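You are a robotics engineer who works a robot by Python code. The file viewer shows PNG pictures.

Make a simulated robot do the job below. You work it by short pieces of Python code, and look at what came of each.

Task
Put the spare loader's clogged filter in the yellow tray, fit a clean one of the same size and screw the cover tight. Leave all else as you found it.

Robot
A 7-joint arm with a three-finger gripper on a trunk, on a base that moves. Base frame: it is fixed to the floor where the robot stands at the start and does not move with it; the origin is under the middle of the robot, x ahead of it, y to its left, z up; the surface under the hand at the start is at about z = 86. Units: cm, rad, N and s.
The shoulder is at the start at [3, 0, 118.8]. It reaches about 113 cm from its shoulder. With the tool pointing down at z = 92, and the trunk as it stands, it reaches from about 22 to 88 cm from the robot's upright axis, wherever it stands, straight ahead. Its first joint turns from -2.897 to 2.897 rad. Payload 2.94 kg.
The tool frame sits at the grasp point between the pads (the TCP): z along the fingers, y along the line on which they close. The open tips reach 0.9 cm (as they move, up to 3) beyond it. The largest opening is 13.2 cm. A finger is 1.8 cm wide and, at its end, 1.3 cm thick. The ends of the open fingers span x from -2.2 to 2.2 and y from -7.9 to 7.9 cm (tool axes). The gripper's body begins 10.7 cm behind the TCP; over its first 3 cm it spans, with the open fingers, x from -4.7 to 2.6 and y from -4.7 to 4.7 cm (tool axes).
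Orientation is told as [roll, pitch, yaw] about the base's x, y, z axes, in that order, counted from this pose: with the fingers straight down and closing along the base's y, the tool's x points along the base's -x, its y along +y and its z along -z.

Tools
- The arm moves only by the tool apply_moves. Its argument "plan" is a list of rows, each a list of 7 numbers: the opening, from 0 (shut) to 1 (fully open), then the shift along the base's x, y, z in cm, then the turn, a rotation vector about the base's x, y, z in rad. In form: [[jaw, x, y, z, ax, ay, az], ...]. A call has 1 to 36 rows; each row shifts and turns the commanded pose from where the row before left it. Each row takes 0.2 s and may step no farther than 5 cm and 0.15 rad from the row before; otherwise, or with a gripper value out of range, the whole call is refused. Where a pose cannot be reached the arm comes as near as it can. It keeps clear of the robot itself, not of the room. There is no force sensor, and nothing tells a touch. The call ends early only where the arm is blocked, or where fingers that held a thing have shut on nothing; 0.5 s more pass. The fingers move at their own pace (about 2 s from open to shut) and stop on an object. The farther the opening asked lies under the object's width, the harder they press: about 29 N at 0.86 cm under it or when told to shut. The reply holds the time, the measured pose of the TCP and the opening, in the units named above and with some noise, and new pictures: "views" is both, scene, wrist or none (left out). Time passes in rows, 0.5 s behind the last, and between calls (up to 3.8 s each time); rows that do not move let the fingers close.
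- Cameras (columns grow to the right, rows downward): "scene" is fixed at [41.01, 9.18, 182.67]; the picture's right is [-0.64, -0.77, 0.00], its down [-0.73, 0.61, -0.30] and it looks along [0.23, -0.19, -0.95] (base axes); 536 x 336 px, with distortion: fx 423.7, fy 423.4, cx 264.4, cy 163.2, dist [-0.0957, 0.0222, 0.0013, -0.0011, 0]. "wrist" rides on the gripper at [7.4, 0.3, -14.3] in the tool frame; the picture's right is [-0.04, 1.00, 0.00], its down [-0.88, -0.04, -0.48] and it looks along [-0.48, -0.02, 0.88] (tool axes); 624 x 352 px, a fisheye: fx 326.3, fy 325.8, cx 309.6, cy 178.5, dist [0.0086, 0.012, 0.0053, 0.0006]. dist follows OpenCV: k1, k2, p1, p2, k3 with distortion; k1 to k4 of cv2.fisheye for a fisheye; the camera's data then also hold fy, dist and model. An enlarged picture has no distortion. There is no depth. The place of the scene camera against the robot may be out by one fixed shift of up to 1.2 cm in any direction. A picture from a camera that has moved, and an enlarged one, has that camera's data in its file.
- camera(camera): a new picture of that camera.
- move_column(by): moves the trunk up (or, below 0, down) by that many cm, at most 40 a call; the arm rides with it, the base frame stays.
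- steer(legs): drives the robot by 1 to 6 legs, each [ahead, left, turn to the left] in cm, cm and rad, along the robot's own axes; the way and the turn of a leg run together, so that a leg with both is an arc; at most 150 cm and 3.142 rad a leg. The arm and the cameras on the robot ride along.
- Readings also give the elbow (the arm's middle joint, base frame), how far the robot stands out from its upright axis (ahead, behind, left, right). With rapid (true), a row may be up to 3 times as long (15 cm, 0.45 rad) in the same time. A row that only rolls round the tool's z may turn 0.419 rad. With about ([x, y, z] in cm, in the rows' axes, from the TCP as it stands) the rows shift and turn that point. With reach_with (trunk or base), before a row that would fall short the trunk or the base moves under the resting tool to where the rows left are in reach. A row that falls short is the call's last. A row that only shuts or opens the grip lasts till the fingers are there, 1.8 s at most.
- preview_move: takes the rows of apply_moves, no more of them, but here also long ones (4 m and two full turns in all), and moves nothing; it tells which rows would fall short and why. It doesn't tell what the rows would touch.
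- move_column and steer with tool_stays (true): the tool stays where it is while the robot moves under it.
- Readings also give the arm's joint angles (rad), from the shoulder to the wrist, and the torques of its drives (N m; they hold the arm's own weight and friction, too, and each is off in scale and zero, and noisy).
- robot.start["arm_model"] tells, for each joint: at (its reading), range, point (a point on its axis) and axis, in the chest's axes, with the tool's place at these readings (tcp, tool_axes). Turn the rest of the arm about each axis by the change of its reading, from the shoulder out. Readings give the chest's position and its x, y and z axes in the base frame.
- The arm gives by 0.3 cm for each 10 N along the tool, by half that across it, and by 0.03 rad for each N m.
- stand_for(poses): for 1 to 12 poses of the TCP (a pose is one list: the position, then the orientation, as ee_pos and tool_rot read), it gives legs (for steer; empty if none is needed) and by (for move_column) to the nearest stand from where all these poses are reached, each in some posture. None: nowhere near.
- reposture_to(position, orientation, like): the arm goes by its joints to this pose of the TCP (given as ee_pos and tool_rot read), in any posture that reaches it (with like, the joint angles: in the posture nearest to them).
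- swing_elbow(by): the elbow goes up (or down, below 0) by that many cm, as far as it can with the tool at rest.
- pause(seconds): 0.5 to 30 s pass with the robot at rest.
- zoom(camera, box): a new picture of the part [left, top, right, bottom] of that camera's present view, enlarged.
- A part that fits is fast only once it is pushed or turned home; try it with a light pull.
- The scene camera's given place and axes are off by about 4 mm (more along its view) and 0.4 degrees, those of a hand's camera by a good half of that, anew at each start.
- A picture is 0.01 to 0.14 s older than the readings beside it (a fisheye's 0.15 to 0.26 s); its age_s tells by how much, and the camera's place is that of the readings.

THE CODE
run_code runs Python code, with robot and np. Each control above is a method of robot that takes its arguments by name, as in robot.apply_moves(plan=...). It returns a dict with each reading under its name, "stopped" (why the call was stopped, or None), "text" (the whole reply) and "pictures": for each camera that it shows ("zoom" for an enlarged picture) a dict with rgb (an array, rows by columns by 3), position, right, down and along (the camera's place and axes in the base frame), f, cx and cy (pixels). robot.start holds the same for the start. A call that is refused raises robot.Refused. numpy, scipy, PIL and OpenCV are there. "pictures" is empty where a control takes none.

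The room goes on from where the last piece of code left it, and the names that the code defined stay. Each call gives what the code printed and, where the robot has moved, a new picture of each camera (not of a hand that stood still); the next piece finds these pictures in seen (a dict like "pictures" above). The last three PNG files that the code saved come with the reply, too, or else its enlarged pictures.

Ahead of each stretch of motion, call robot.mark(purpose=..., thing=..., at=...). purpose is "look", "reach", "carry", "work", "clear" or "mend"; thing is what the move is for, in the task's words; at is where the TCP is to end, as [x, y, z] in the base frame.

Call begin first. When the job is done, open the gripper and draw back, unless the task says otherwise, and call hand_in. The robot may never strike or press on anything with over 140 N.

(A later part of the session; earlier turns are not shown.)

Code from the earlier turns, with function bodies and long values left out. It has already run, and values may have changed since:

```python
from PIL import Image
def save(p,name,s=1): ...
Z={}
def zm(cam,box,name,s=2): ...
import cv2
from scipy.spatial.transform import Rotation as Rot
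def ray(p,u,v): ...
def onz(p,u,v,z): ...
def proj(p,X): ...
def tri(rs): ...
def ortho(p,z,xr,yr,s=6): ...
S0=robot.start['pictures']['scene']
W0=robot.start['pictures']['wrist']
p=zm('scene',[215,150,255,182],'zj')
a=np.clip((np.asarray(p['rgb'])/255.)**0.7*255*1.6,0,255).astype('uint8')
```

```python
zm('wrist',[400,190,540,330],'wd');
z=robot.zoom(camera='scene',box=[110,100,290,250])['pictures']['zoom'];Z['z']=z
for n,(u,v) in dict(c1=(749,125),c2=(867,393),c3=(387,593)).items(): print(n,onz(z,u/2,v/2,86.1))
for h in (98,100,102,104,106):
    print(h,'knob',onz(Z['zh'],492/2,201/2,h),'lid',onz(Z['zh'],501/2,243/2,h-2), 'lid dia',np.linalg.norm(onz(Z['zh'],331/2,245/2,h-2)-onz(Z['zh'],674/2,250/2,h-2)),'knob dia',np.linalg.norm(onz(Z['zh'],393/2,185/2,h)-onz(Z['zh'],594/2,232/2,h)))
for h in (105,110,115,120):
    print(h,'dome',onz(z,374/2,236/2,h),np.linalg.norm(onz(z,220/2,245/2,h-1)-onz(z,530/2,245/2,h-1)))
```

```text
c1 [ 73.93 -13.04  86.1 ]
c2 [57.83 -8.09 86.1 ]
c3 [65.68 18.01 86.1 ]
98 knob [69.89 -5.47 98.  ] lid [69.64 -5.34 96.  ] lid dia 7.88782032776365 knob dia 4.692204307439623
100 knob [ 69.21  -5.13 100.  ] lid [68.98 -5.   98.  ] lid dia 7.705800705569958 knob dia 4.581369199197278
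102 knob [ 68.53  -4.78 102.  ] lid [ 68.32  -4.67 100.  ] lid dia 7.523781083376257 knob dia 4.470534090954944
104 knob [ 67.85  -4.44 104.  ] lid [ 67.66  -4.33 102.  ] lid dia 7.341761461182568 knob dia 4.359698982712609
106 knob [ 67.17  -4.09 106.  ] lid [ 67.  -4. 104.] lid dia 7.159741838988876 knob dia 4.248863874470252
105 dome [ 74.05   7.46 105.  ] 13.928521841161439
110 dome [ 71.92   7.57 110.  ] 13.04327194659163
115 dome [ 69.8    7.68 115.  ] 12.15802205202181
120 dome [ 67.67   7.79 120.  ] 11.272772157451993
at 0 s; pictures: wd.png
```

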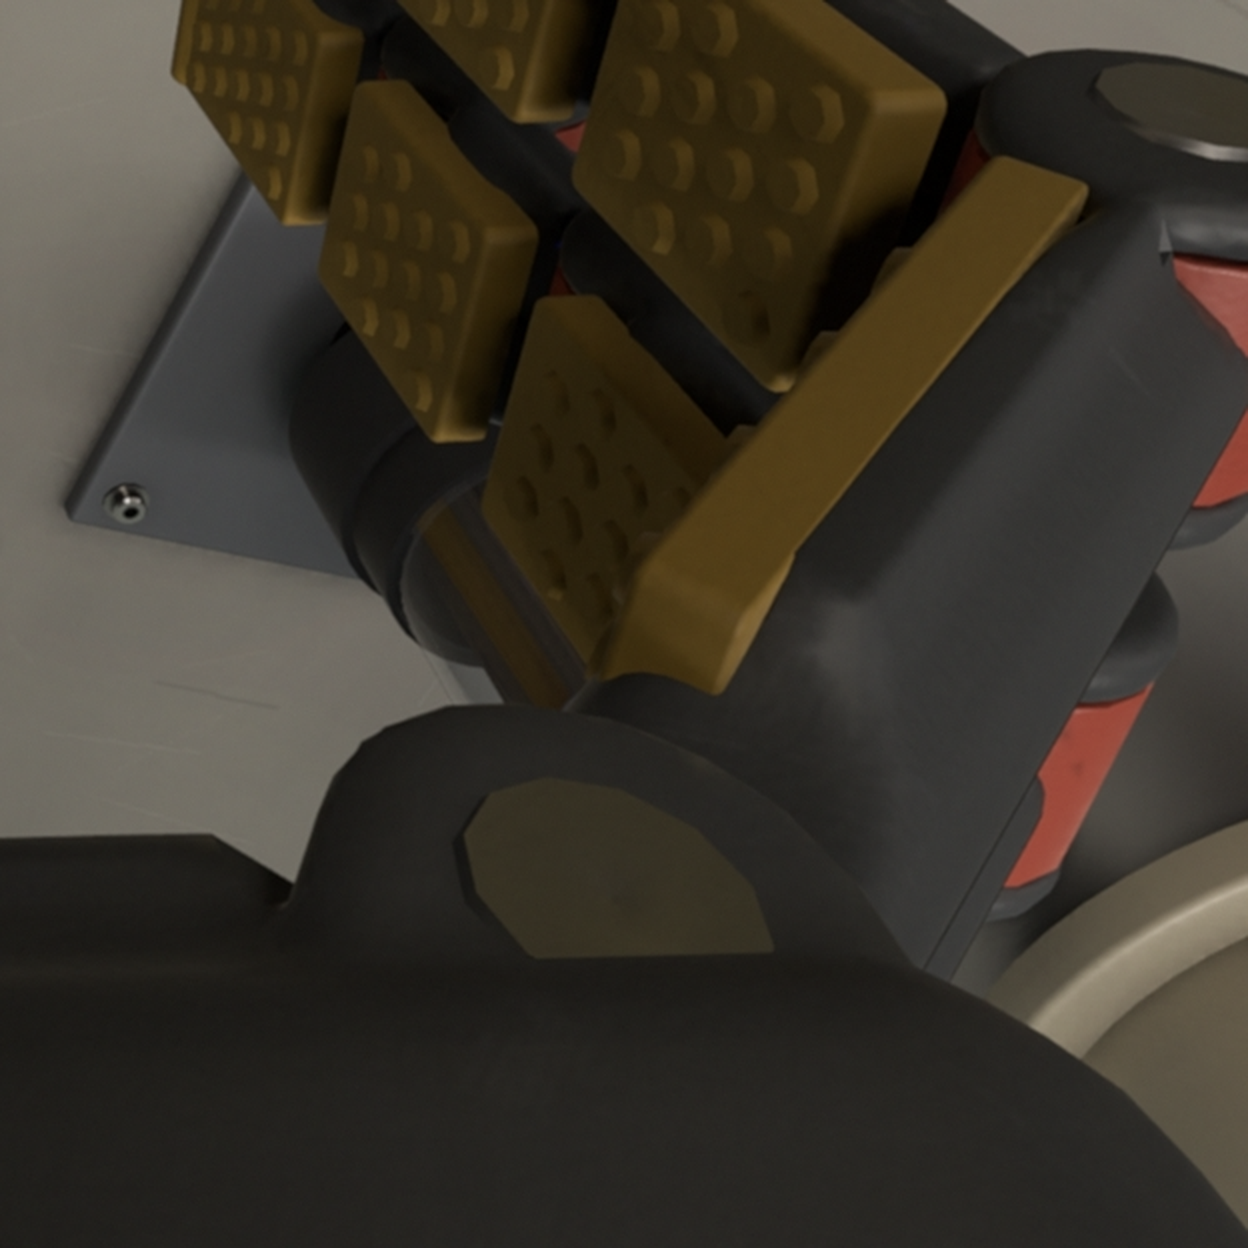

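```python
R0=np.diag([-1.,1,-1])
def Rtool(rpy): return Rot.from_euler('xyz',rpy).as_matrix()@R0
def tool_pt(p,r,u,v,xt):
    o,d=ray(p,u,v);R=Rtool(r['tool_rot']);o=R.T@(o-np.array(r['ee_pos']));d=R.T@d
    return o+d*(xt-o[0])/d[0]
for uv in [(952,607),(1098,392),(1020,322),(962,275),(890,238)]:
    print(uv,tool_pt(W0,robot.start,uv[0]/2,uv[1]/2,2.2))
for uv in [(170,487),(235,410),(288,352),(358,302)]:
    print(uv,tool_pt(W0,robot.start,uv[0]/2,uv[1]/2,0.9))
r=robot.preview_move(plan=[[0.6,28,26,-2,0,0,0],[0.6,0,0,-10,0,0,0]]);print(r['text'])
for pos in ([96,-53,93],[86.7,-51,93],[85,8,94],[71,29,94]):
    print(pos,robot.stand_for(poses=[pos+[0,0,0],[67.8,-4.4,105,0,0,0],[67.8,-4.4,118,0,0,0]])['text'])
zm('scene',[390,20,536,200],'zk');
```

```text
(952, 607) [  2.2    3.45 -10.49]
(1098, 392) [ 2.2   8.15 -6.68]
(1020, 322) [ 2.2   8.11 -3.94]
(962, 275) [ 2.2   8.02 -1.39]
(890, 238) [2.2  7.2  1.29]
(170, 487) [ 0.9  -8.36 -6.72]
(235, 410) [ 0.9  -8.29 -4.07]
(288, 352) [ 0.9  -8.19 -1.43]
(358, 302) [ 0.9  -7.33  1.47]
every row is in reach
[96, -53, 93] legs: [[30.0, -22.5, 0.0]]
by: 20.0
[86.7, -51, 93] legs: [[22.5, -15.0, 0.0]]
by: 0.0
[85, 8, 94] legs: [[15.0, 0.0, 0.0]]
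by: 0.0
[71, 29, 94] legs: [[7.5, 0.0, 0.0]]
by: 0.0
at 0 s; pictures: scene, wrist, zk.png
```

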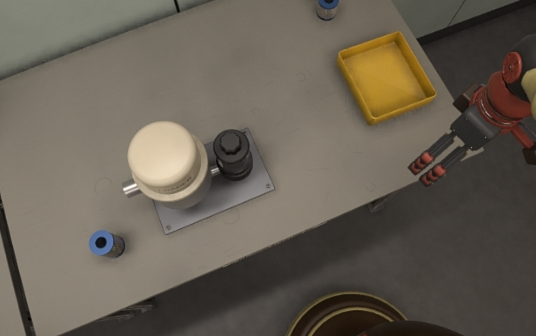

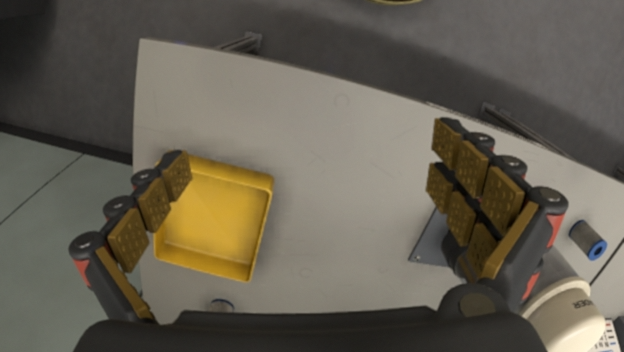

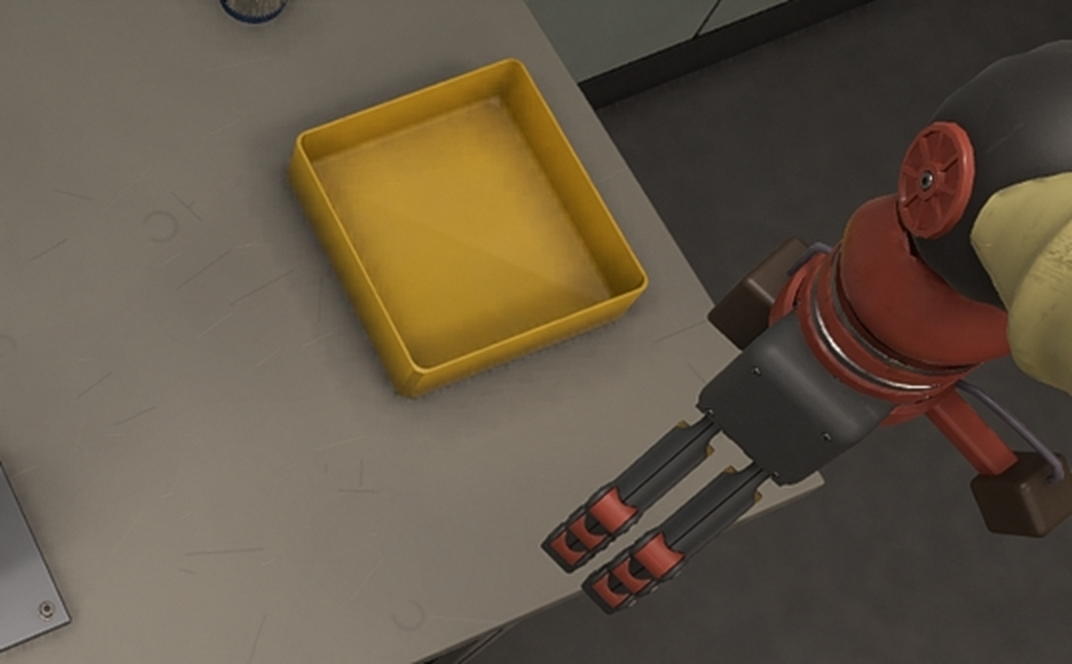

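```python
zm('wrist',[140,10,280,80],'we',1.5);
zm('wrist',[0,0,200,352],'wf',1.5);
zm('wrist',[424,0,624,352],'wg',1.5);
```

```text
at 0 s; pictures: we.png, wf.png, wg.png
```

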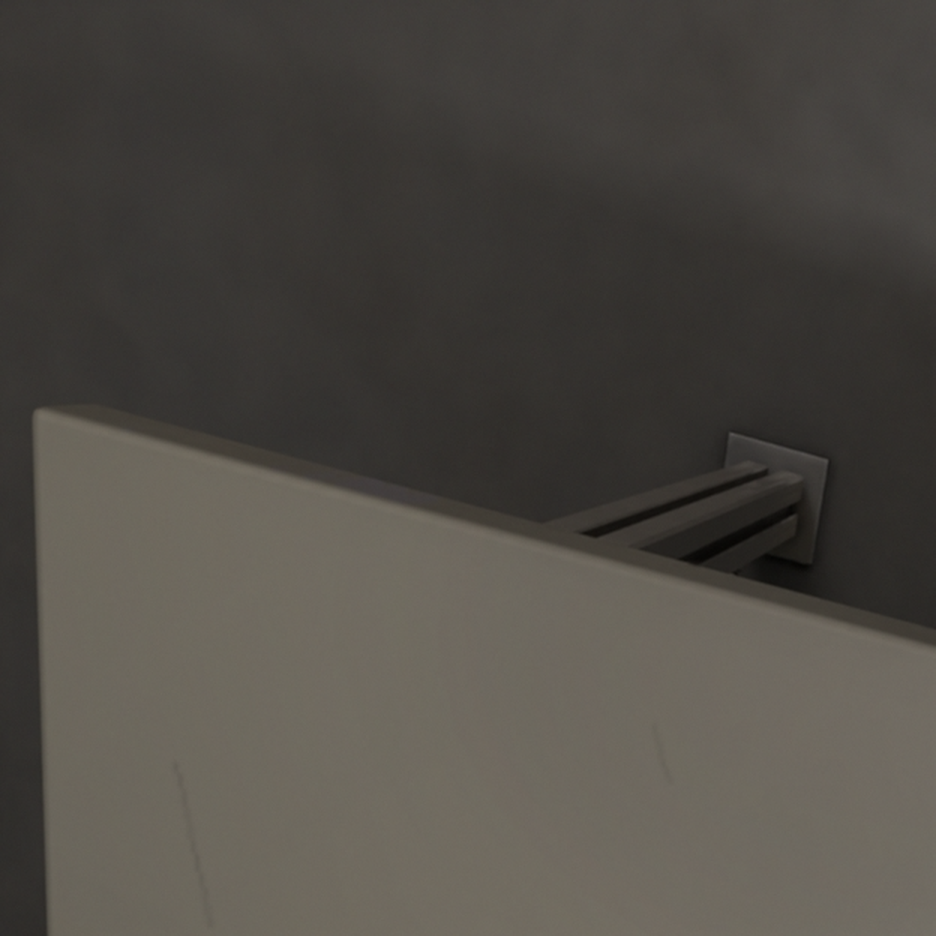

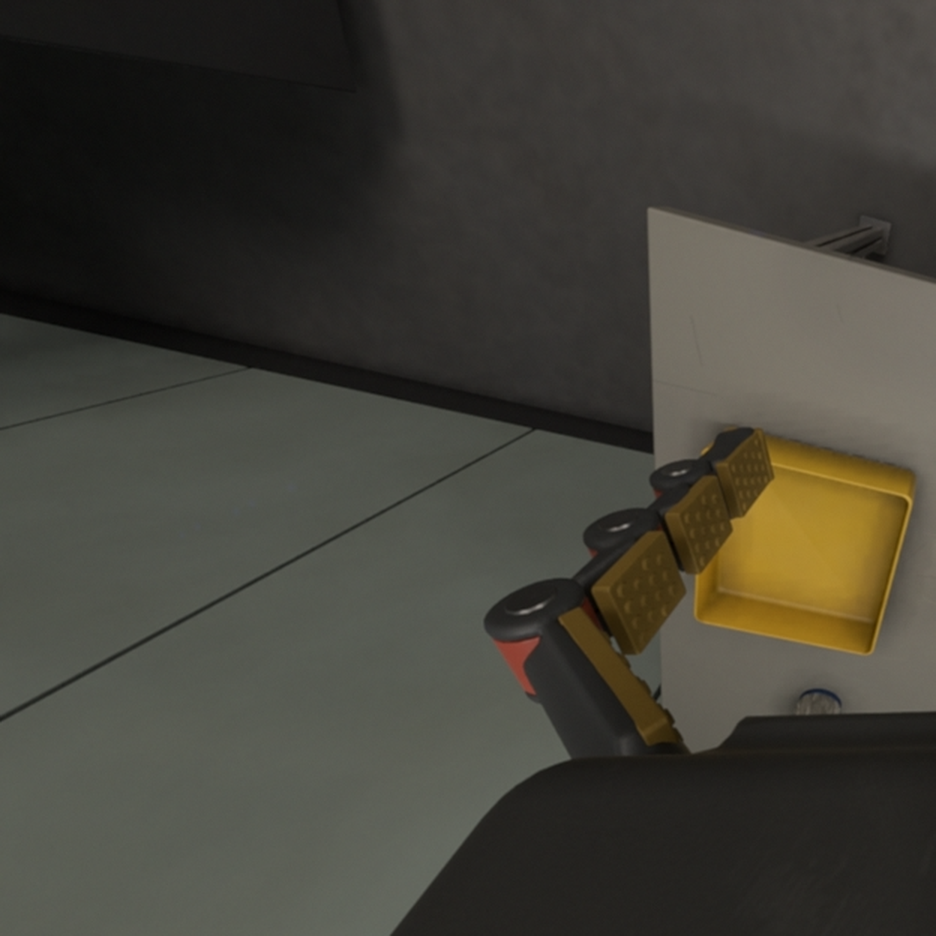

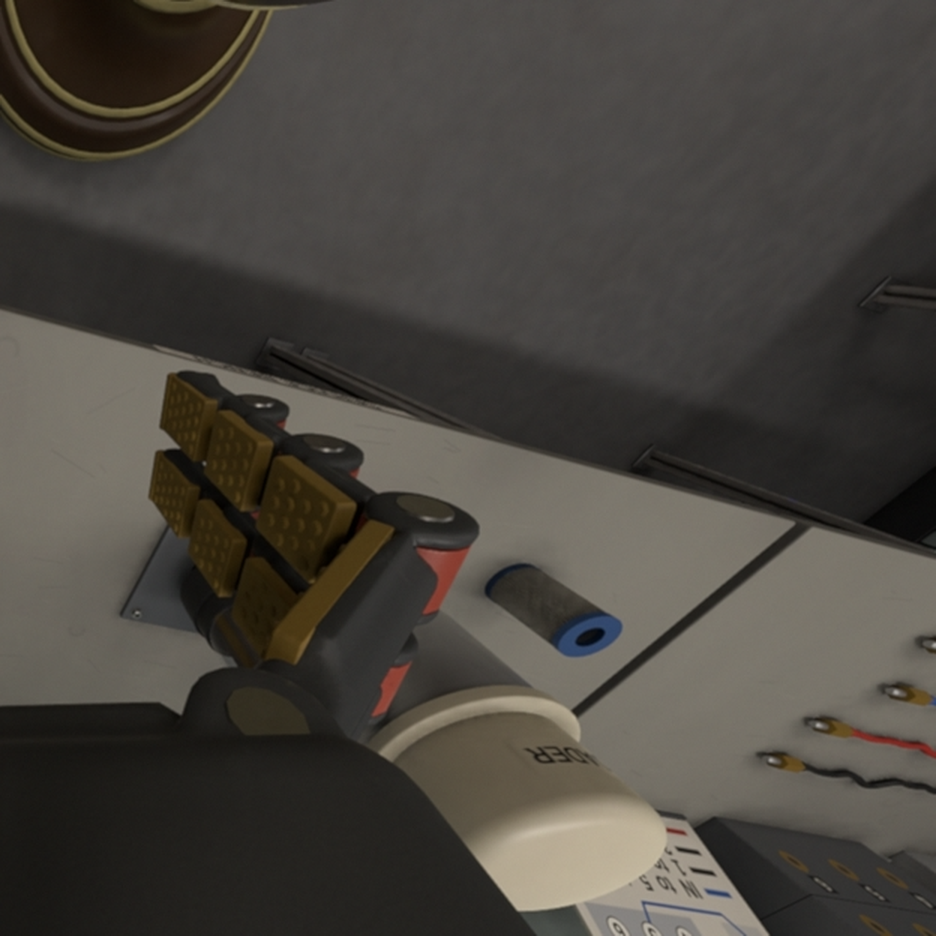

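```python
Rs=Rtool(robot.start['tool_rot']);ps=np.array(robot.start['ee_pos'])
camT={k:Rs.T@W0[k] for k in('right','down','along')};camT['position']=Rs.T@(W0['position']-ps)
def wcam(pos,rpy):
    R=Rtool(rpy);p=dict(W0)
    for k in('right','down','along'):p[k]=R@camT[k]
    p['position']=np.array(pos)+R@camT['position'];return p
pts=[[67.8,-4.4,104],[67.8,-4.4,88],[84,7,90],[86.7,-51,90],[96,-53,90],[100,-68,88],[110,-30,86]]
for pos,yaw in [((70,-20,122),-0.4),((72,-20,122),-0.6),((72,-18,122),-0.8),((72,-16,122),-1.0),((72,-14,120),-1.2),((70,-14,122),-1.1)]:
    p=wcam(pos,[0,0,yaw]);print(pos,yaw,p['position'],proj(p,pts).round().tolist())
# knob lobes
p=Z['zh'];c=onz(p,492/2,201/2,104.3)
for uv in [(530,121),(575,165),(578,226),(530,280),(462,281),(412,238),(408,175),(458,124)]:
    d=onz(p,uv[0]/2,uv[1]/2,104.3)-c;print(np.degrees(np.arctan2(d[1],d[0]))%45,np.linalg.norm(d))
```

```text
(70, -20, 122) -0.4 [ 63.25 -16.91 136.41] [[442.0, 12.0], [401.0, 12.0], [500.0, 87.0], [198.0, 229.0], [217.0, 266.0], [178.0, 288.0], [348.0, 264.0]]
(72, -20, 122) -0.6 [ 66.   -15.63 136.41] [[414.0, -31.0], [380.0, -17.0], [499.0, 38.0], [224.0, 238.0], [250.0, 272.0], [217.0, 301.0], [382.0, 249.0]]
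(72, -18, 122) -0.8 [ 66.99 -12.52 136.41] [[373.0, -37.0], [352.0, -20.0], [484.0, 9.0], [253.0, 255.0], [284.0, 283.0], [258.0, 315.0], [409.0, 240.0]]
(72, -16, 122) -1.0 [ 68.17  -9.63 136.41] [[334.0, -31.0], [326.0, -16.0], [464.0, -16.0], [285.0, 268.0], [320.0, 290.0], [302.0, 324.0], [436.0, 227.0]]
(72, -14, 120) -1.2 [ 69.52  -7.   134.41] [[300.0, -16.0], [303.0, -5.0], [445.0, -36.0], [320.0, 283.0], [359.0, 298.0], [348.0, 332.0], [466.0, 217.0]]
(70, -14, 122) -1.1 [ 66.83  -7.28 136.41] [[331.0, -6.0], [324.0, 1.0], [460.0, -13.0], [309.0, 278.0], [345.0, 296.0], [330.0, 329.0], [454.0, 226.0]]
27.26956458423944 1.94273435236843
30.180764408254362 1.8954650263490673
33.02975036980004 1.8873013295158887
30.554397137156002 1.932808718972897
31.982298347611575 1.8599485968439764
31.6383205114725 1.8374177759394794
32.0013010714068 1.862405882062604
28.799907365840916 1.8809906476655334
at 0 s; pictures: none, as the robot has not moved
```

```python
for pos,yaw in [((66,-20,122),-0.4),((66,-19,122),-0.5),((66,-17,122),-0.55),((66,-15,122),-0.6),((64,-19,122),-0.6)]:
    p=wcam(pos,[0,0,yaw]);print(pos,yaw,p['position'],proj(p,pts).round().tolist())
GM=13.2
cur=dict(p=np.array([39.48,-30.42,116.02]),yaw=0.0,g=1.0)
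last=robot.start
def rows_path(way,yaw=None,g=None,step=4.0,turn=0.14,gfrom=0.0,smooth=0):
    """way: list of points after the present one; corners rounded (Chaikin) with smooth>0"""
    P=np.array([cur['p']]+[np.array(w,float) for w in way])
    for _ in range(smooth):
        Q=[P[0]]
        for i in range(len(P)-1):
            a,b=P[i],P[i+1];L=np.linalg.norm(b-a);t=min(0.25,3.0/max(L,1e-6))
            if i>0:Q.append(a+(b-a)*t)
            if i<len(P)-2:Q.append(b-(b-a)*t)
        Q.append(P[-1]);P=np.array(Q)
    s=np.r_[0,np.cumsum(np.linalg.norm(np.diff(P,axis=0),axis=1))]
    dy=0 if yaw is None else yaw-cur['yaw']
    n=int(max(1,np.ceil(s[-1]/step),np.ceil(abs(dy)/turn)))
    t=np.linspace(0,s[-1],n+1);X=np.stack([np.interp(t,s,P[:,k]) for k in range(3)],1)
    gg=cur['g'] if g is None else g
    return [[float(gg if (i+1)/n>gfrom else cur['g'])]+[float(v) for v in X[i+1]-X[i]]+[0.,0.,float(dy/n)] for i in range(n)]
def adv(rows):
    a=np.array(rows);cur['p']=cur['p']+a[:,1:4].sum(0);cur['yaw']+=a[:,6].sum();cur['g']=a[-1,0];return rows
def show(r):
    print({k:r[k] for k in('stopped','time_s','ee_pos','tool_rot','finger_gap','joint angles','joint torques')},'| cmd',cur)
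def run(rows,**k):
    global last
    last=robot.apply_moves(plan=rows,**k);print(last['text']);print('cmd',cur);return last
```

```text
(66, -20, 122) -0.4 [ 59.25 -16.91 136.41] [[455.0, 49.0], [410.0, 37.0], [505.0, 109.0], [210.0, 244.0], [228.0, 279.0], [189.0, 299.0], [355.0, 275.0]]
(66, -19, 122) -0.5 [ 59.59 -15.25 136.41] [[443.0, 38.0], [402.0, 30.0], [505.0, 93.0], [224.0, 254.0], [245.0, 286.0], [209.0, 309.0], [371.0, 273.0]]
(66, -17, 122) -0.55 [ 59.79 -12.93 136.41] [[425.0, 41.0], [388.0, 32.0], [498.0, 89.0], [226.0, 261.0], [248.0, 291.0], [215.0, 315.0], [373.0, 274.0]]
(66, -15, 122) -0.6 [ 60.   -10.63 136.41] [[406.0, 45.0], [376.0, 35.0], [490.0, 86.0], [228.0, 268.0], [252.0, 297.0], [221.0, 321.0], [375.0, 275.0]]
(64, -19, 122) -0.6 [ 58.   -14.63 136.41] [[447.0, 41.0], [405.0, 32.0], [513.0, 84.0], [249.0, 266.0], [272.0, 295.0], [238.0, 320.0], [395.0, 272.0]]
at 0 s; pictures: none, as the robot has not moved
```

```python
robot.mark(purpose='reach',thing='the cover',at=[67.8,-4.4,105.6])
r=run(adv(rows_path([[52,-26,120.5],[64.5,-19,122]],yaw=-0.55,smooth=2)),views='both')
W1=robot.camera(camera='wrist')['pictures']['wrist'];r1=r
save(W1,'w.png',2)
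```

```text
time_s: 2.2
ee_pos: [64.26, -18.86, 122.31]
tool_rot: [-0.001, -0.004, -0.552]
finger_gap: 13.17
joint angles: [0.302, 0.297, 0.295, 1.246, 0.0, 1.295, 0.251]
joint torques: [-0.56, -22.93, -21.87, -14.24, 0.5, 0.0, 0.13]
elbow: [24.43, -6.7, 156.74]
joints allow a turn about the tool's z of: [2.618, -3.142]
trunk travel left (down, up): [-25.1, 28.9]
robot x, y, heading: [-0.2, -0.37, -0.0]
stands out: [70.5, 27.0, 27.3, 27.0]
chest position: [0.61, -0.14, 118.69]
chest axes: [[1.0, 0.0, -0.0045], [0.0, 1.0, 0.0004], [0.0045, -0.0004, 1.0]]
cmd {'p': array([ 64.5, -19. , 122. ]), 'yaw': np.float64(-0.55), 'g': np.float64(1.0)}
at 2 s; pictures: scene, wrist, w.png
```

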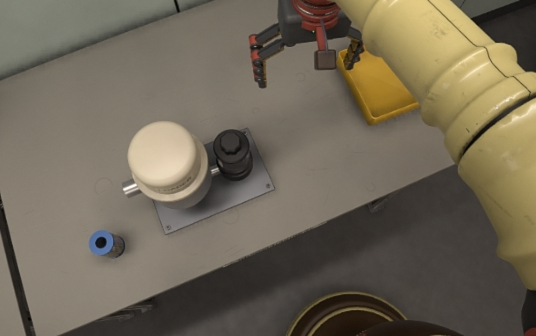

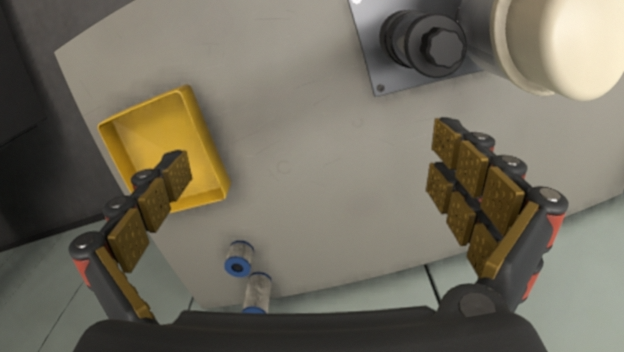

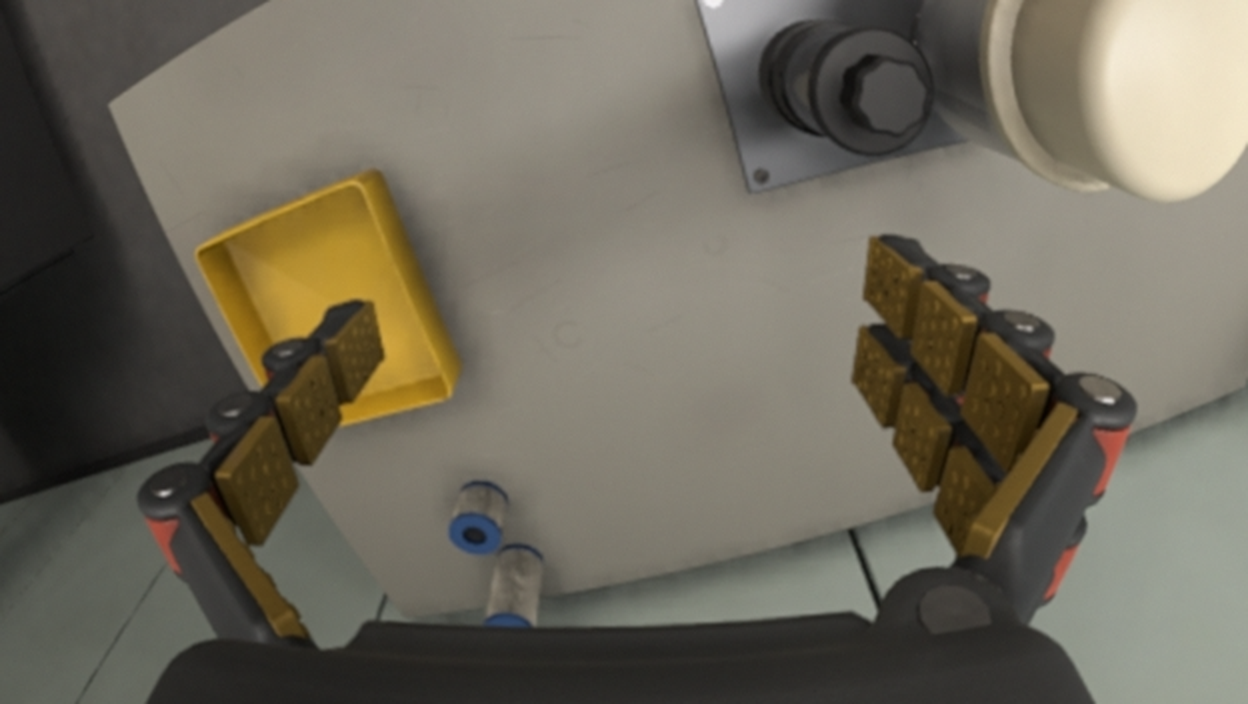

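```python
zm('wrist',[205,235,295,320],'w1b',2);
zm('wrist',[370,0,480,100],'w1h',2);
zm('wrist',[440,0,624,150],'w1l',1.5);
```

```text
at 2 s; pictures: w1b.png, w1h.png, w1l.png
```

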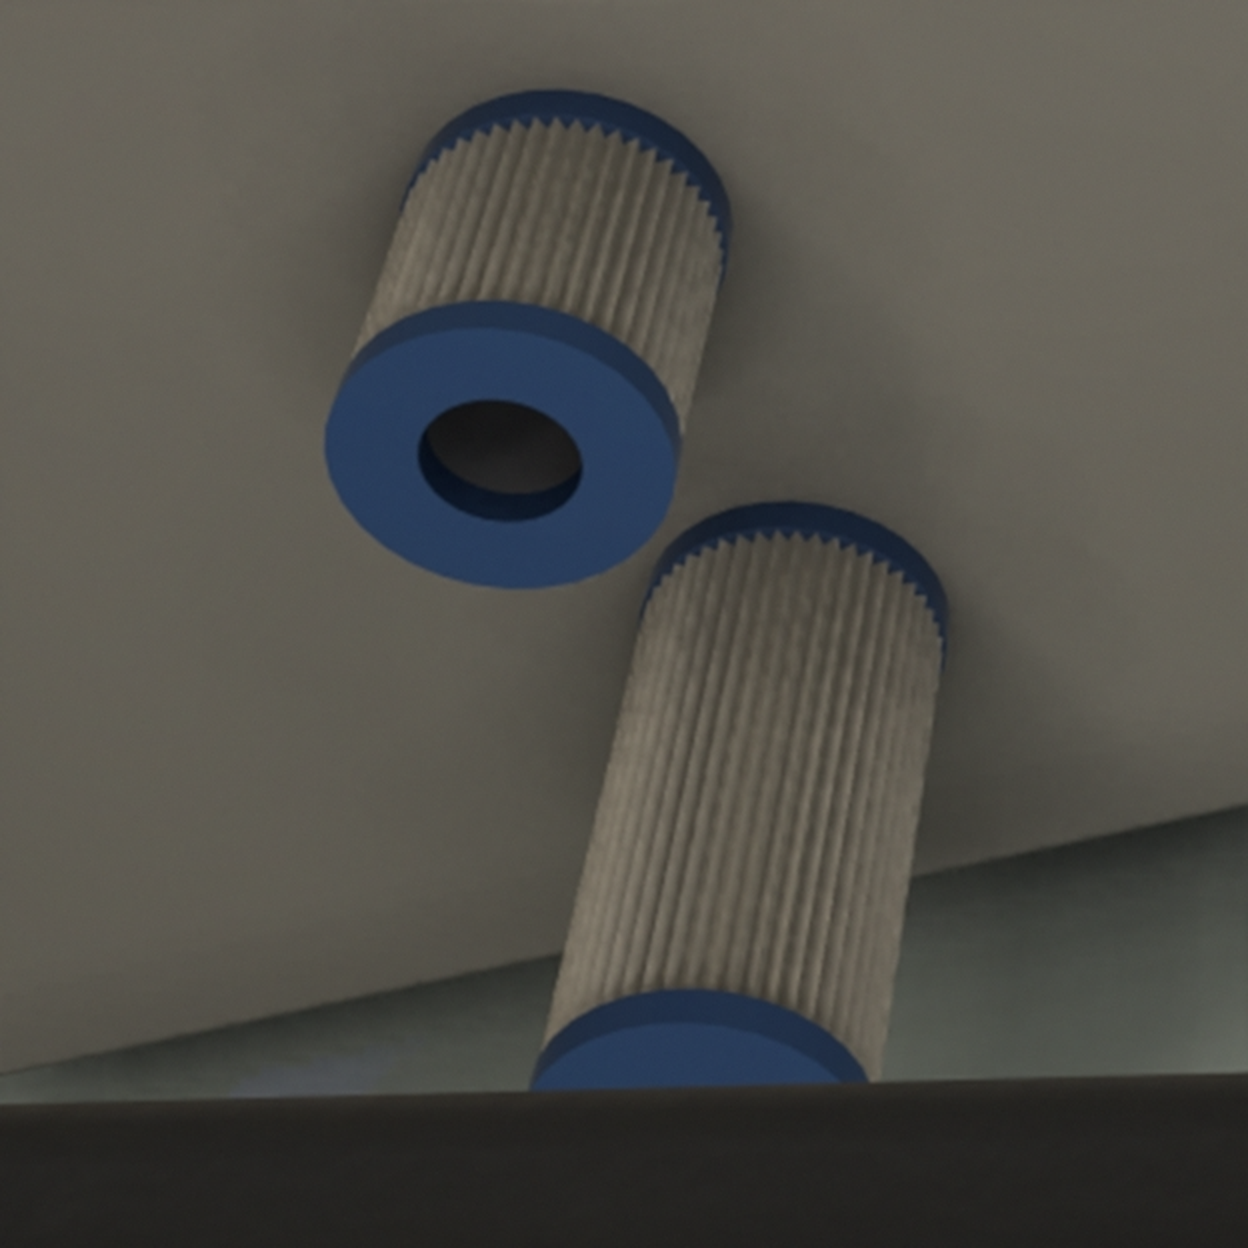

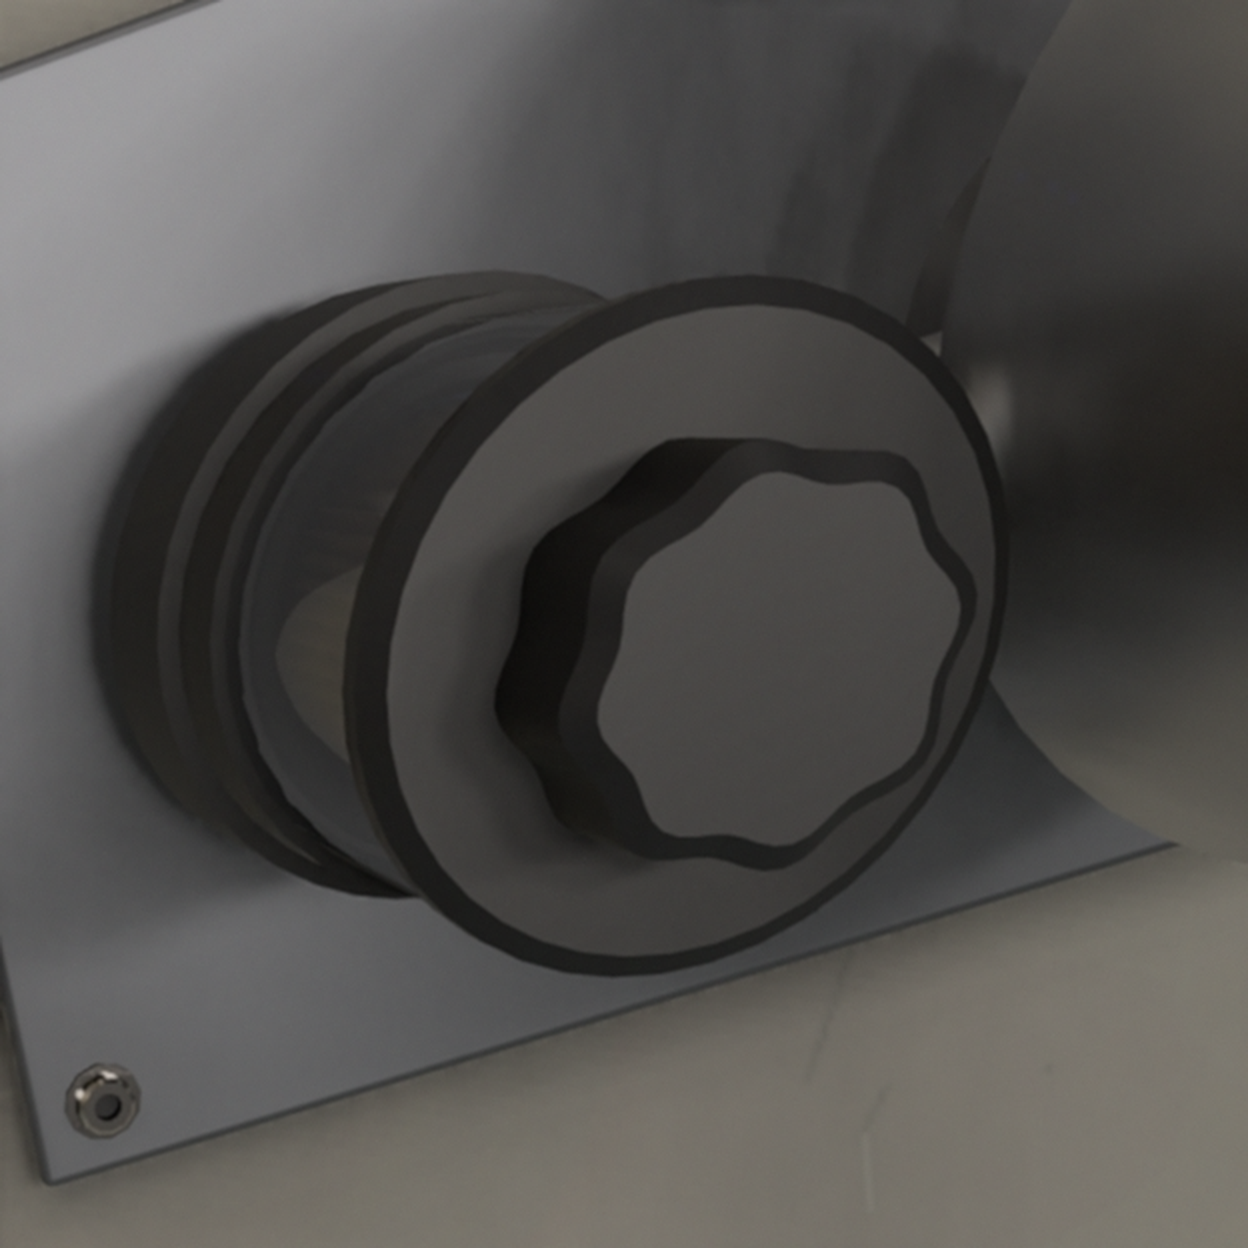

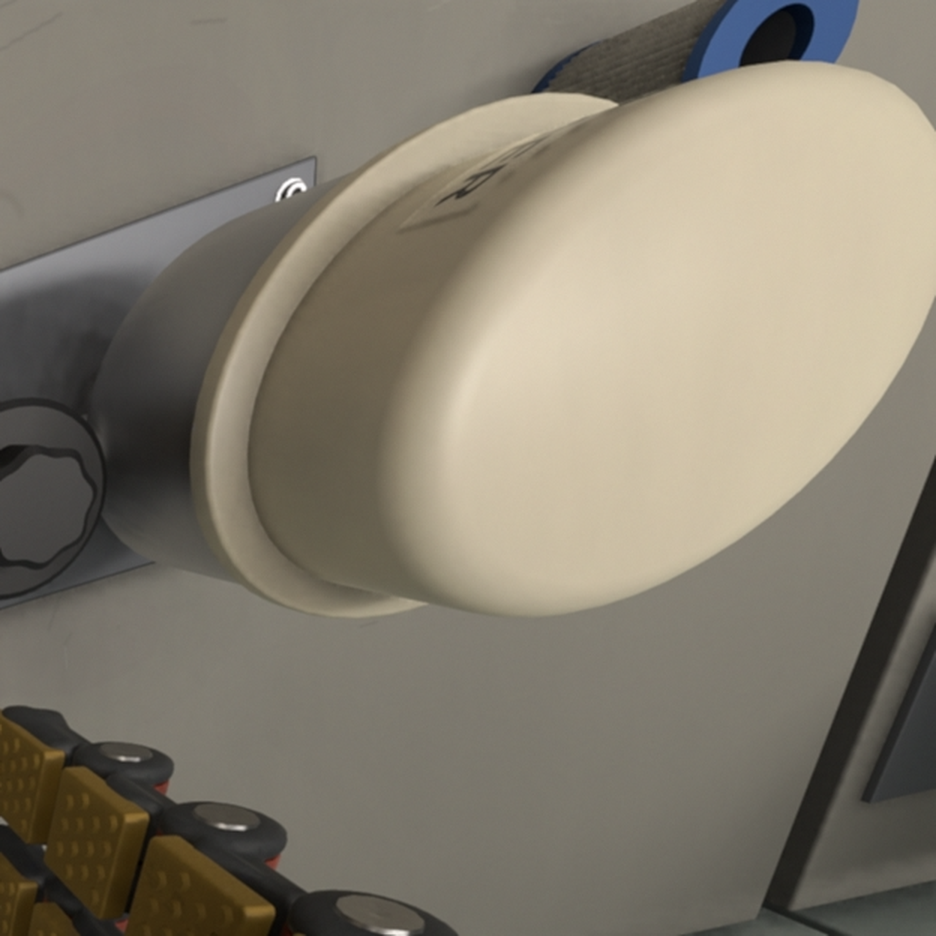

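```python
from scipy.optimize import least_squares
def circ_at(p,uvs,z,s=2):
    P=np.array([onz(p,(u+.5)/s-.5,(v+.5)/s-.5,z)[:2] for u,v in uvs])
    A=np.c_[2*P,np.ones(len(P))];c=np.linalg.lstsq(A,(P**2).sum(1),rcond=None)[0]
    r=np.sqrt(c[2]+c[0]**2+c[1]**2);return np.array([c[0],c[1],r,np.std(np.linalg.norm(P-c[:2],axis=1))])
kw=[(775,472),(903,490),(961,600),(922,745),(785,845),(662,832),(598,715),(637,570)]
ks=[(530,121),(575,165),(578,226),(530,280),(462,281),(412,238),(408,175),(458,124)]
for z in (103,103.5,104,104.5,105): print(z,circ_at(Z['w1h'],kw,z),circ_at(Z['zh'],ks,z))
print('bolt',tri([ray(Z['w1h'],108/2,1106/2),ray(Z['wd'],129/2,507/2)]),tri([ray(Z['w1h'],108/2,1106/2),ray(Z['zh'],628/2,120/2)]))
c=circ_at(Z['w1h'],kw,104)
print([round(np.degrees(np.arctan2(*(onz(Z['w1h'],u/2,v/2,104)[:2]-c[:2])[::-1]))%45,1) for u,v in kw])
lw=[(760,305),(900,355),(985,480),(975,690),(850,870),(650,957),(470,890),(388,700),(440,490),(580,355)]
ls=[(500,96),(610,135),(659,240),(610,348),(505,394),(390,350),(341,245),(390,140)]
for z in (101.5,102,102.5,103): print('lid',z,circ_at(Z['w1h'],lw,z),circ_at(Z['zh'],ls,z))
print('B top',tri([ray(Z['w1b'],500/2,460/2),ray(Z['zg'],618/2,161/2)]))
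Bb=[(410,185),(440,132),(490,100),(560,89),(640,107),(700,155),(731,220)]
Cb=[(643,605),(670,548),(720,513),(790,500),(860,514),(920,555),(948,615)]
Bt=[(326,445),(370,360),(490,327),(620,368),(678,470),(620,565),(520,589),(390,548)]
Ct=[(540,1085),(580,1050),(630,1030),(690,1023),(760,1033),(810,1055),(845,1080)]
print('B bot',circ_at(Z['w1b'],Bb,85.8),'C bot',circ_at(Z['w1b'],Cb,85.8))
for z in (91,91.5,92,92.5): print('B',z,circ_at(Z['w1b'],Bt,z))
for z in (93,94,94.5,95,96): print('C',z,circ_at(Z['w1b'],Ct,z))
At=[(248,325),(300,205),(435,140),(550,190),(587,295),(540,410),(410,482),(290,430)]
Ab=[(650,213),(710,255),(748,345),(725,440),(660,500),(580,523)]
print('A bot',circ_at(Z['za'],Ab,85.8))
for z in (93,94,95): print('A',z,circ_at(Z['za'],At,z))
fw=[(550,94),(450,115),(340,185),(250,290),(200,400),(205,520),(270,597),(360,617)]
fs=[(500,148),(555,205),(578,290),(545,375),(470,432),(390,449),(310,425),(255,370)]
for z in (102,104,106,108): print('flange',z,circ_at(Z['w1l'],fw,z,1.5),circ_at(Z['z'],fs,z))
dw=[(700,75),(790,61),(890,85),(900,350),(780,500),(650,590),(540,615)]
ds=[(220,255),(245,170),(300,115),(380,94),(450,110),(495,148),(235,310)]
for z in (108,110,112,114): print('dome',z,circ_at(Z['w1l'],dw,z,1.5),circ_at(Z['z'],ds,z))
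```

```text
103 [68.31 -4.25  1.98  0.01] [68.19 -4.64  1.92  0.02]
103.5 [68.16 -4.41  1.95  0.01] [68.02 -4.55  1.91  0.02]
104 [68.   -4.57  1.92  0.01] [67.85 -4.47  1.89  0.02]
104.5 [67.85 -4.72  1.89  0.01] [67.68 -4.38  1.88  0.02]
105 [67.69 -4.88  1.86  0.01] [67.51 -4.29  1.87  0.02]
bolt (array([ 73.51, -11.72,  86.86]), [0.04083701968219788, 0.040837019682201756]) (array([ 73.62, -11.64,  86.02]), [0.1348023852066992, 0.13480238520670434])
[np.float64(24.4), np.float64(26.5), np.float64(29.8), np.float64(31.1), np.float64(26.0), np.float64(28.2), np.float64(26.3), np.float64(27.5)]
lid 101.5 [68.01 -4.57  3.45  0.04] [67.86 -4.42  3.4   0.02]
lid 102 [67.86 -4.72  3.4   0.04] [67.69 -4.33  3.38  0.02]
lid 102.5 [67.72 -4.86  3.35  0.04] [67.52 -4.25  3.36  0.02]
lid 103 [67.57 -5.01  3.31  0.04] [67.36 -4.16  3.34  0.02]
B top (array([ 85.82, -49.91,  93.17]), [0.046208278351193385, 0.04620827835121166])
B bot [ 87.01 -51.44   2.6    0.02] C bot [ 96.15 -53.98   2.63   0.03]
B 91 [ 87.2  -51.66   2.69   0.02]
B 91.5 [ 86.88 -51.26   2.66   0.02]
B 92 [ 86.56 -50.85   2.63   0.02]
B 92.5 [ 86.24 -50.45   2.6    0.02]
C 93 [ 99.24 -57.16   2.85   0.01]
C 94 [ 98.29 -56.18   2.78   0.01]
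C 94.5 [ 97.82 -55.7    2.75   0.01]
C 95 [ 97.35 -55.21   2.72   0.01]
C 96 [ 96.4  -54.24   2.65   0.01]
A bot [71.09 28.92  2.63  0.03]
A 93 [71.36 29.07  2.64  0.03]
A 94 [71.02 28.85  2.61  0.03]
A 95 [70.68 28.63  2.58  0.03]
flange 102 [72.78  9.48  8.17  0.08] [72.48  7.56  7.71  0.06]
flange 104 [71.92  8.07  7.7   0.08] [71.7   7.6   7.52  0.06]
flange 106 [71.06  6.67  7.23  0.07] [70.92  7.64  7.33  0.06]
flange 108 [70.2   5.26  6.75  0.07] [70.14  7.68  7.14  0.06]
dome 108 [73.65 10.92  7.17  0.09] [72.98  7.55  6.44  0.04]
dome 110 [72.54  9.12  6.67  0.08] [72.12  7.59  6.27  0.04]
dome 112 [71.44  7.32  6.16  0.08] [71.26  7.64  6.1   0.04]
dome 114 [70.34  5.51  5.66  0.07] [70.41  7.68  5.92  0.03]
at 2 s; pictures: none, as the robot has not moved
```

```python
zm('wrist',[415,100,575,260],'wfin',2);
zm('scene',[235,10,375,100],'sfin',2);
S1=robot.camera(camera='scene')['pictures']['scene']
a=np.asarray(S1['rgb']).astype(float)
print('A side',a[243:252,115:121].mean((0,1)),'B side',a[11:16,321:332].mean((0,1)))
```

```text
A side [68.94 62.22 53.8 ] B side [81.11 46.15 39.04]
at 2 s; pictures: wfin.png, sfin.png
```

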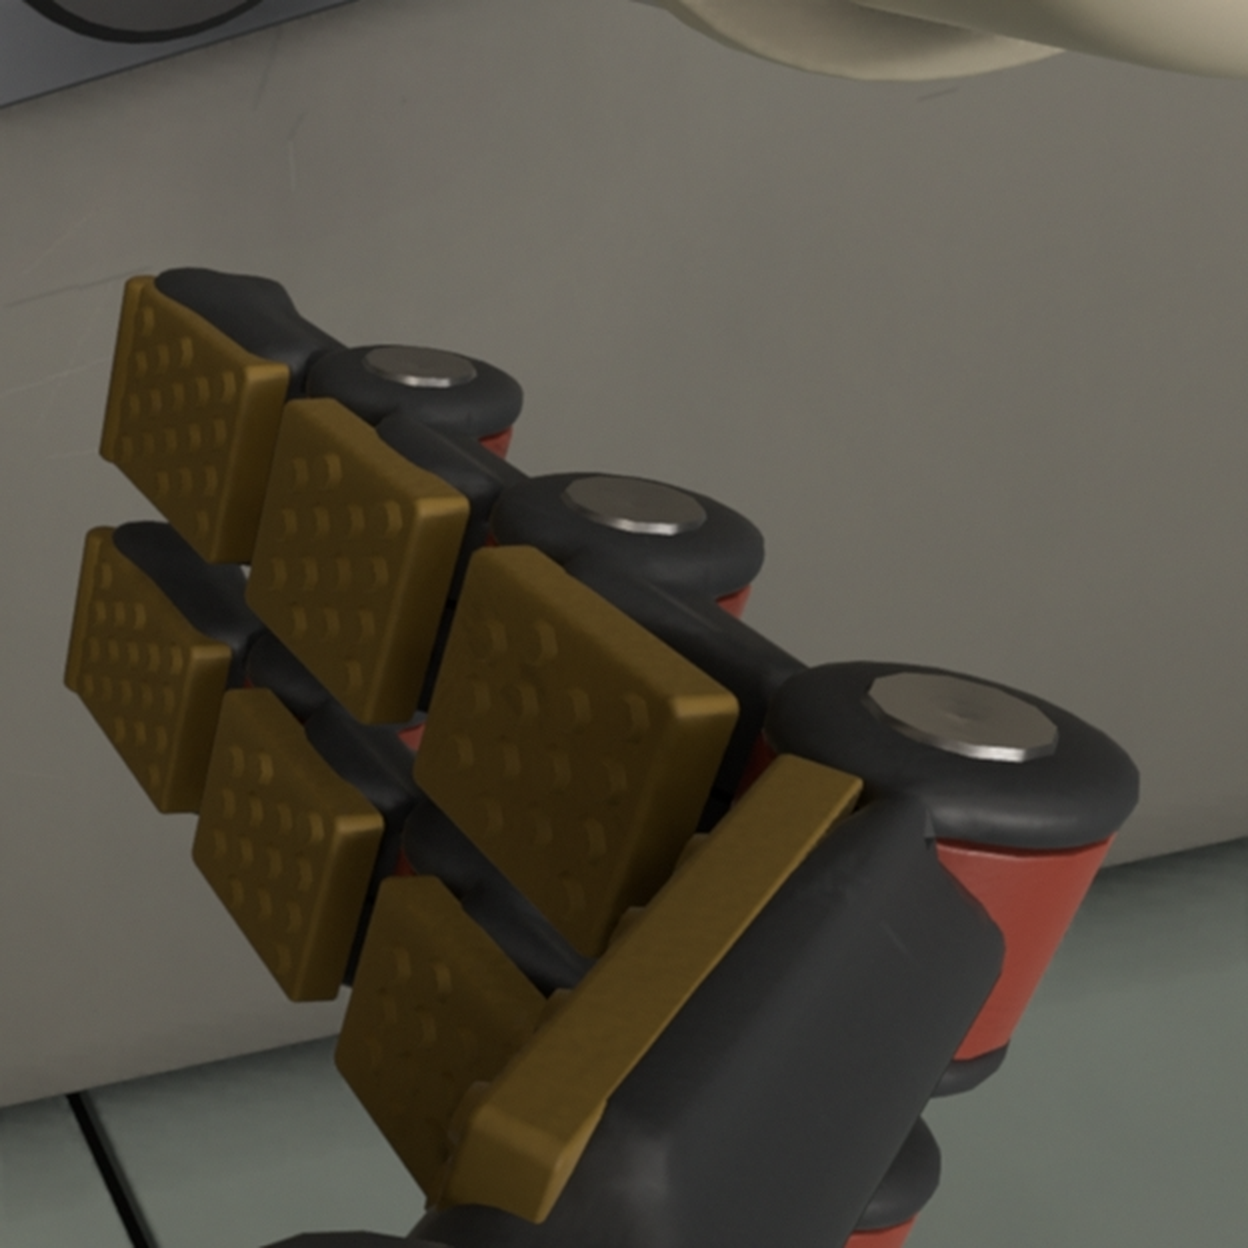

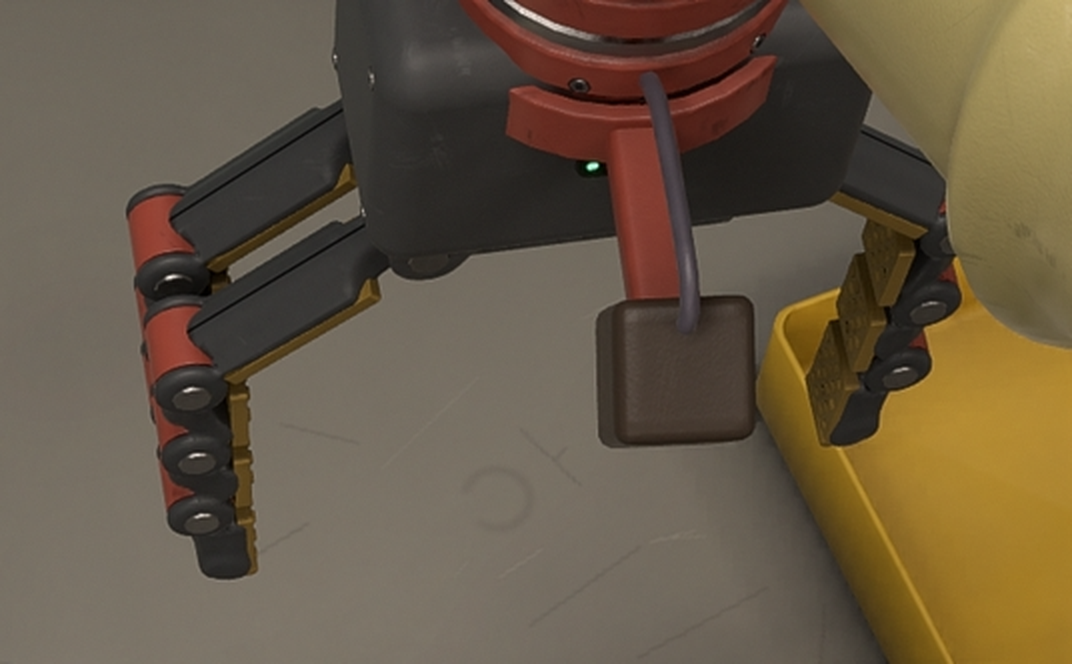

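```python
R1=Rtool(r1['tool_rot']);p1=np.array(r1['ee_pos'])
for a,b in [((960,715),(191,397)),((635,503),(196,462)),((420,365),(201,522)),((135,280),(255,572))]:
    X,e=tri([ray(Z['wfin'],a[0]/2,a[1]/2),ray(Z['sfin'],b[0]/2,b[1]/2)]);print(R1.T@(X-p1),e)
for uv,x in [((420,365),2.3),((522,398),2.1),((635,503),2.3),((764,550),2.1),((960,715),2.3),((1138,785),2.1),((128,282),2.2),((245,372),2.2),((285,288),2.1)]:
    print(uv,tool_pt(Z['wfin'],r1,uv[0]/2,uv[1]/2,x))
def prof(p,uv,c,s=2):
    # point of a ray nearest to plane through the axis facing camera is ambiguous; list (r at z)
    return [(z,round(float(np.linalg.norm(onz(p,uv[0]/s,uv[1]/s,z)[:2]-c)),2)) for z in zz]
C=np.array([68.06,-4.5])
zz=[101,101.5,102,102.5,103,103.5]
print(prof(Z['w1h'],(497,700),C));print(prof(Z['w1h'],(558,715),C));print(prof(Z['w1h'],(770,869),C))
zz=[86,88,89,90,91,92,93,94]
for uv in[(92,610),(160,620),(180,625),(212,630),(490,270)]:print(uv,prof(Z['w1h'],uv,C))
print(robot.preview_move(plan=[[0.5,3.5,14.5,-8,0,0,-1.9],[0.5,0,0,-9,0,0,0],[0.5,0,0,0,0,0,2.6],[0.5,0,0,0,0,0,2.6]])['text'])
```

```text
[ 2.42  8.02 -6.54] [0.0851612730200969, 0.08516127302009098]
[ 2.41  7.96 -3.87] [0.07392116147251906, 0.07392116147253598]
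[ 2.4  7.9 -1.2] [0.06917413475002171, 0.06917413475002956]
[2.26 6.68 1.71] [0.08794189087765489, 0.08794189087765204]
(420, 365) [ 2.3   7.97 -1.14]
(522, 398) [ 2.1   8.67 -1.44]
(635, 503) [ 2.3   8.04 -3.81]
(764, 550) [ 2.1   8.71 -4.18]
(960, 715) [ 2.3   8.09 -6.51]
(1138, 785) [ 2.1   8.75 -6.93]
(128, 282) [2.2  6.61 1.58]
(245, 372) [ 2.2   6.69 -0.87]
(285, 288) [2.1  8.08 1.5 ]
[(101, 2.12), (101.5, 2.27), (102, 2.42), (102.5, 2.58), (103, 2.74), (103.5, 2.91)]
[(101, 1.49), (101.5, 1.63), (102, 1.77), (102.5, 1.92), (103, 2.08), (103.5, 2.25)]
[(101, 3.01), (101.5, 2.83), (102, 2.66), (102.5, 2.5), (103, 2.35), (103.5, 2.22)]
(92, 610) [(86, 3.9), (88, 4.29), (89, 4.49), (90, 4.69), (91, 4.89), (92, 5.09), (93, 5.29), (94, 5.5)]
(160, 620) [(86, 2.81), (88, 3.22), (89, 3.44), (90, 3.65), (91, 3.87), (92, 4.09), (93, 4.31), (94, 4.53)]
(180, 625) [(86, 2.51), (88, 2.92), (89, 3.13), (90, 3.35), (91, 3.57), (92, 3.8), (93, 4.02), (94, 4.25)]
(212, 630) [(86, 2.04), (88, 2.44), (89, 2.65), (90, 2.87), (91, 3.1), (92, 3.33), (93, 3.56), (94, 3.8)]
(490, 270) [(86, 4.67), (88, 4.39), (89, 4.27), (90, 4.18), (91, 4.11), (92, 4.07), (93, 4.05), (94, 4.06)]
every row is in reach
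at 2 s; pictures: scene, wrist
```

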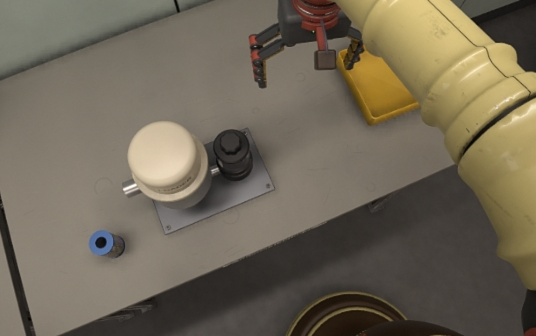

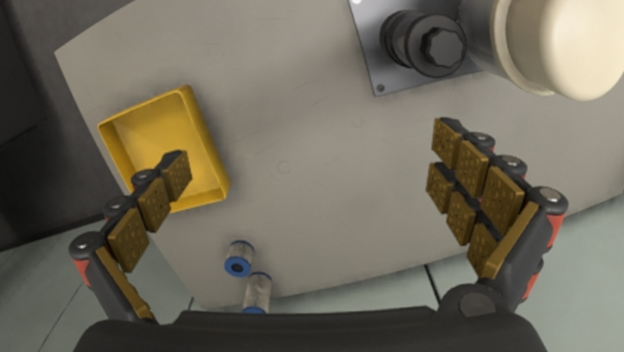

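```python
def meas(n=6):
    rs=[robot.camera(camera='wrist') for _ in range(n)]
    if 'ee_pos' not in rs[0]:
        P=np.array([r['pictures']['wrist']['position'] for r in rs]);return P.mean(0),P.std(0),rs[0]['text']
    P=np.array([list(r['ee_pos'])+list(r['tool_rot'])+[r['finger_gap']] for r in rs]);return P.mean(0),P.std(0)
np.set_printoptions(precision=3,suppress=True)
print(meas())
robot.mark(purpose='reach',thing='the cover',at=[68.05,-4.5,105.2])
r=run(adv(rows_path([[67.3,-8,118],[68.1,-4.7,112],[68.1,-4.7,108.5]],yaw=-2.25,g=0.47,smooth=2)),views='both')
print(meas())
r2=r
zm('wrist',[220,40,400,220],'w2h',2);
```

```text
(array([ 57.93, -14.79, 136.53]), array([0., 0., 0.]), 'taken')
time_s: 6.0
ee_pos: [68.02, -4.64, 108.73]
tool_rot: [-0.001, 0.005, -2.251]
finger_gap: 6.25
joint angles: [0.073, 0.361, 0.412, 1.316, 0.005, 1.045, 2.175]
joint torques: [-0.9, -26.33, -23.22, -12.91, 0.35, -0.04, 0.11]
elbow: [29.46, -1.61, 152.92]
joints allow a turn about the tool's z of: [0.698, -5.061]
trunk travel left (down, up): [-25.1, 28.9]
robot x, y, heading: [-0.2, -0.37, -0.0]
stands out: [75.2, 27.0, 27.5, 27.0]
chest position: [0.64, 0.1, 118.66]
chest axes: [[1.0, 0.0, -0.0054], [0.0, 1.0, -0.0005], [0.0054, 0.0005, 1.0]]
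cmd {'p': array([ 68.1,  -4.7, 108.5]), 'yaw': np.float64(-2.25), 'g': np.float64(0.47)}
(array([ 72.77,   0.9 , 122.93]), array([0., 0., 0.]), 'taken')
at 6 s; pictures: scene, wrist, w2h.png
```

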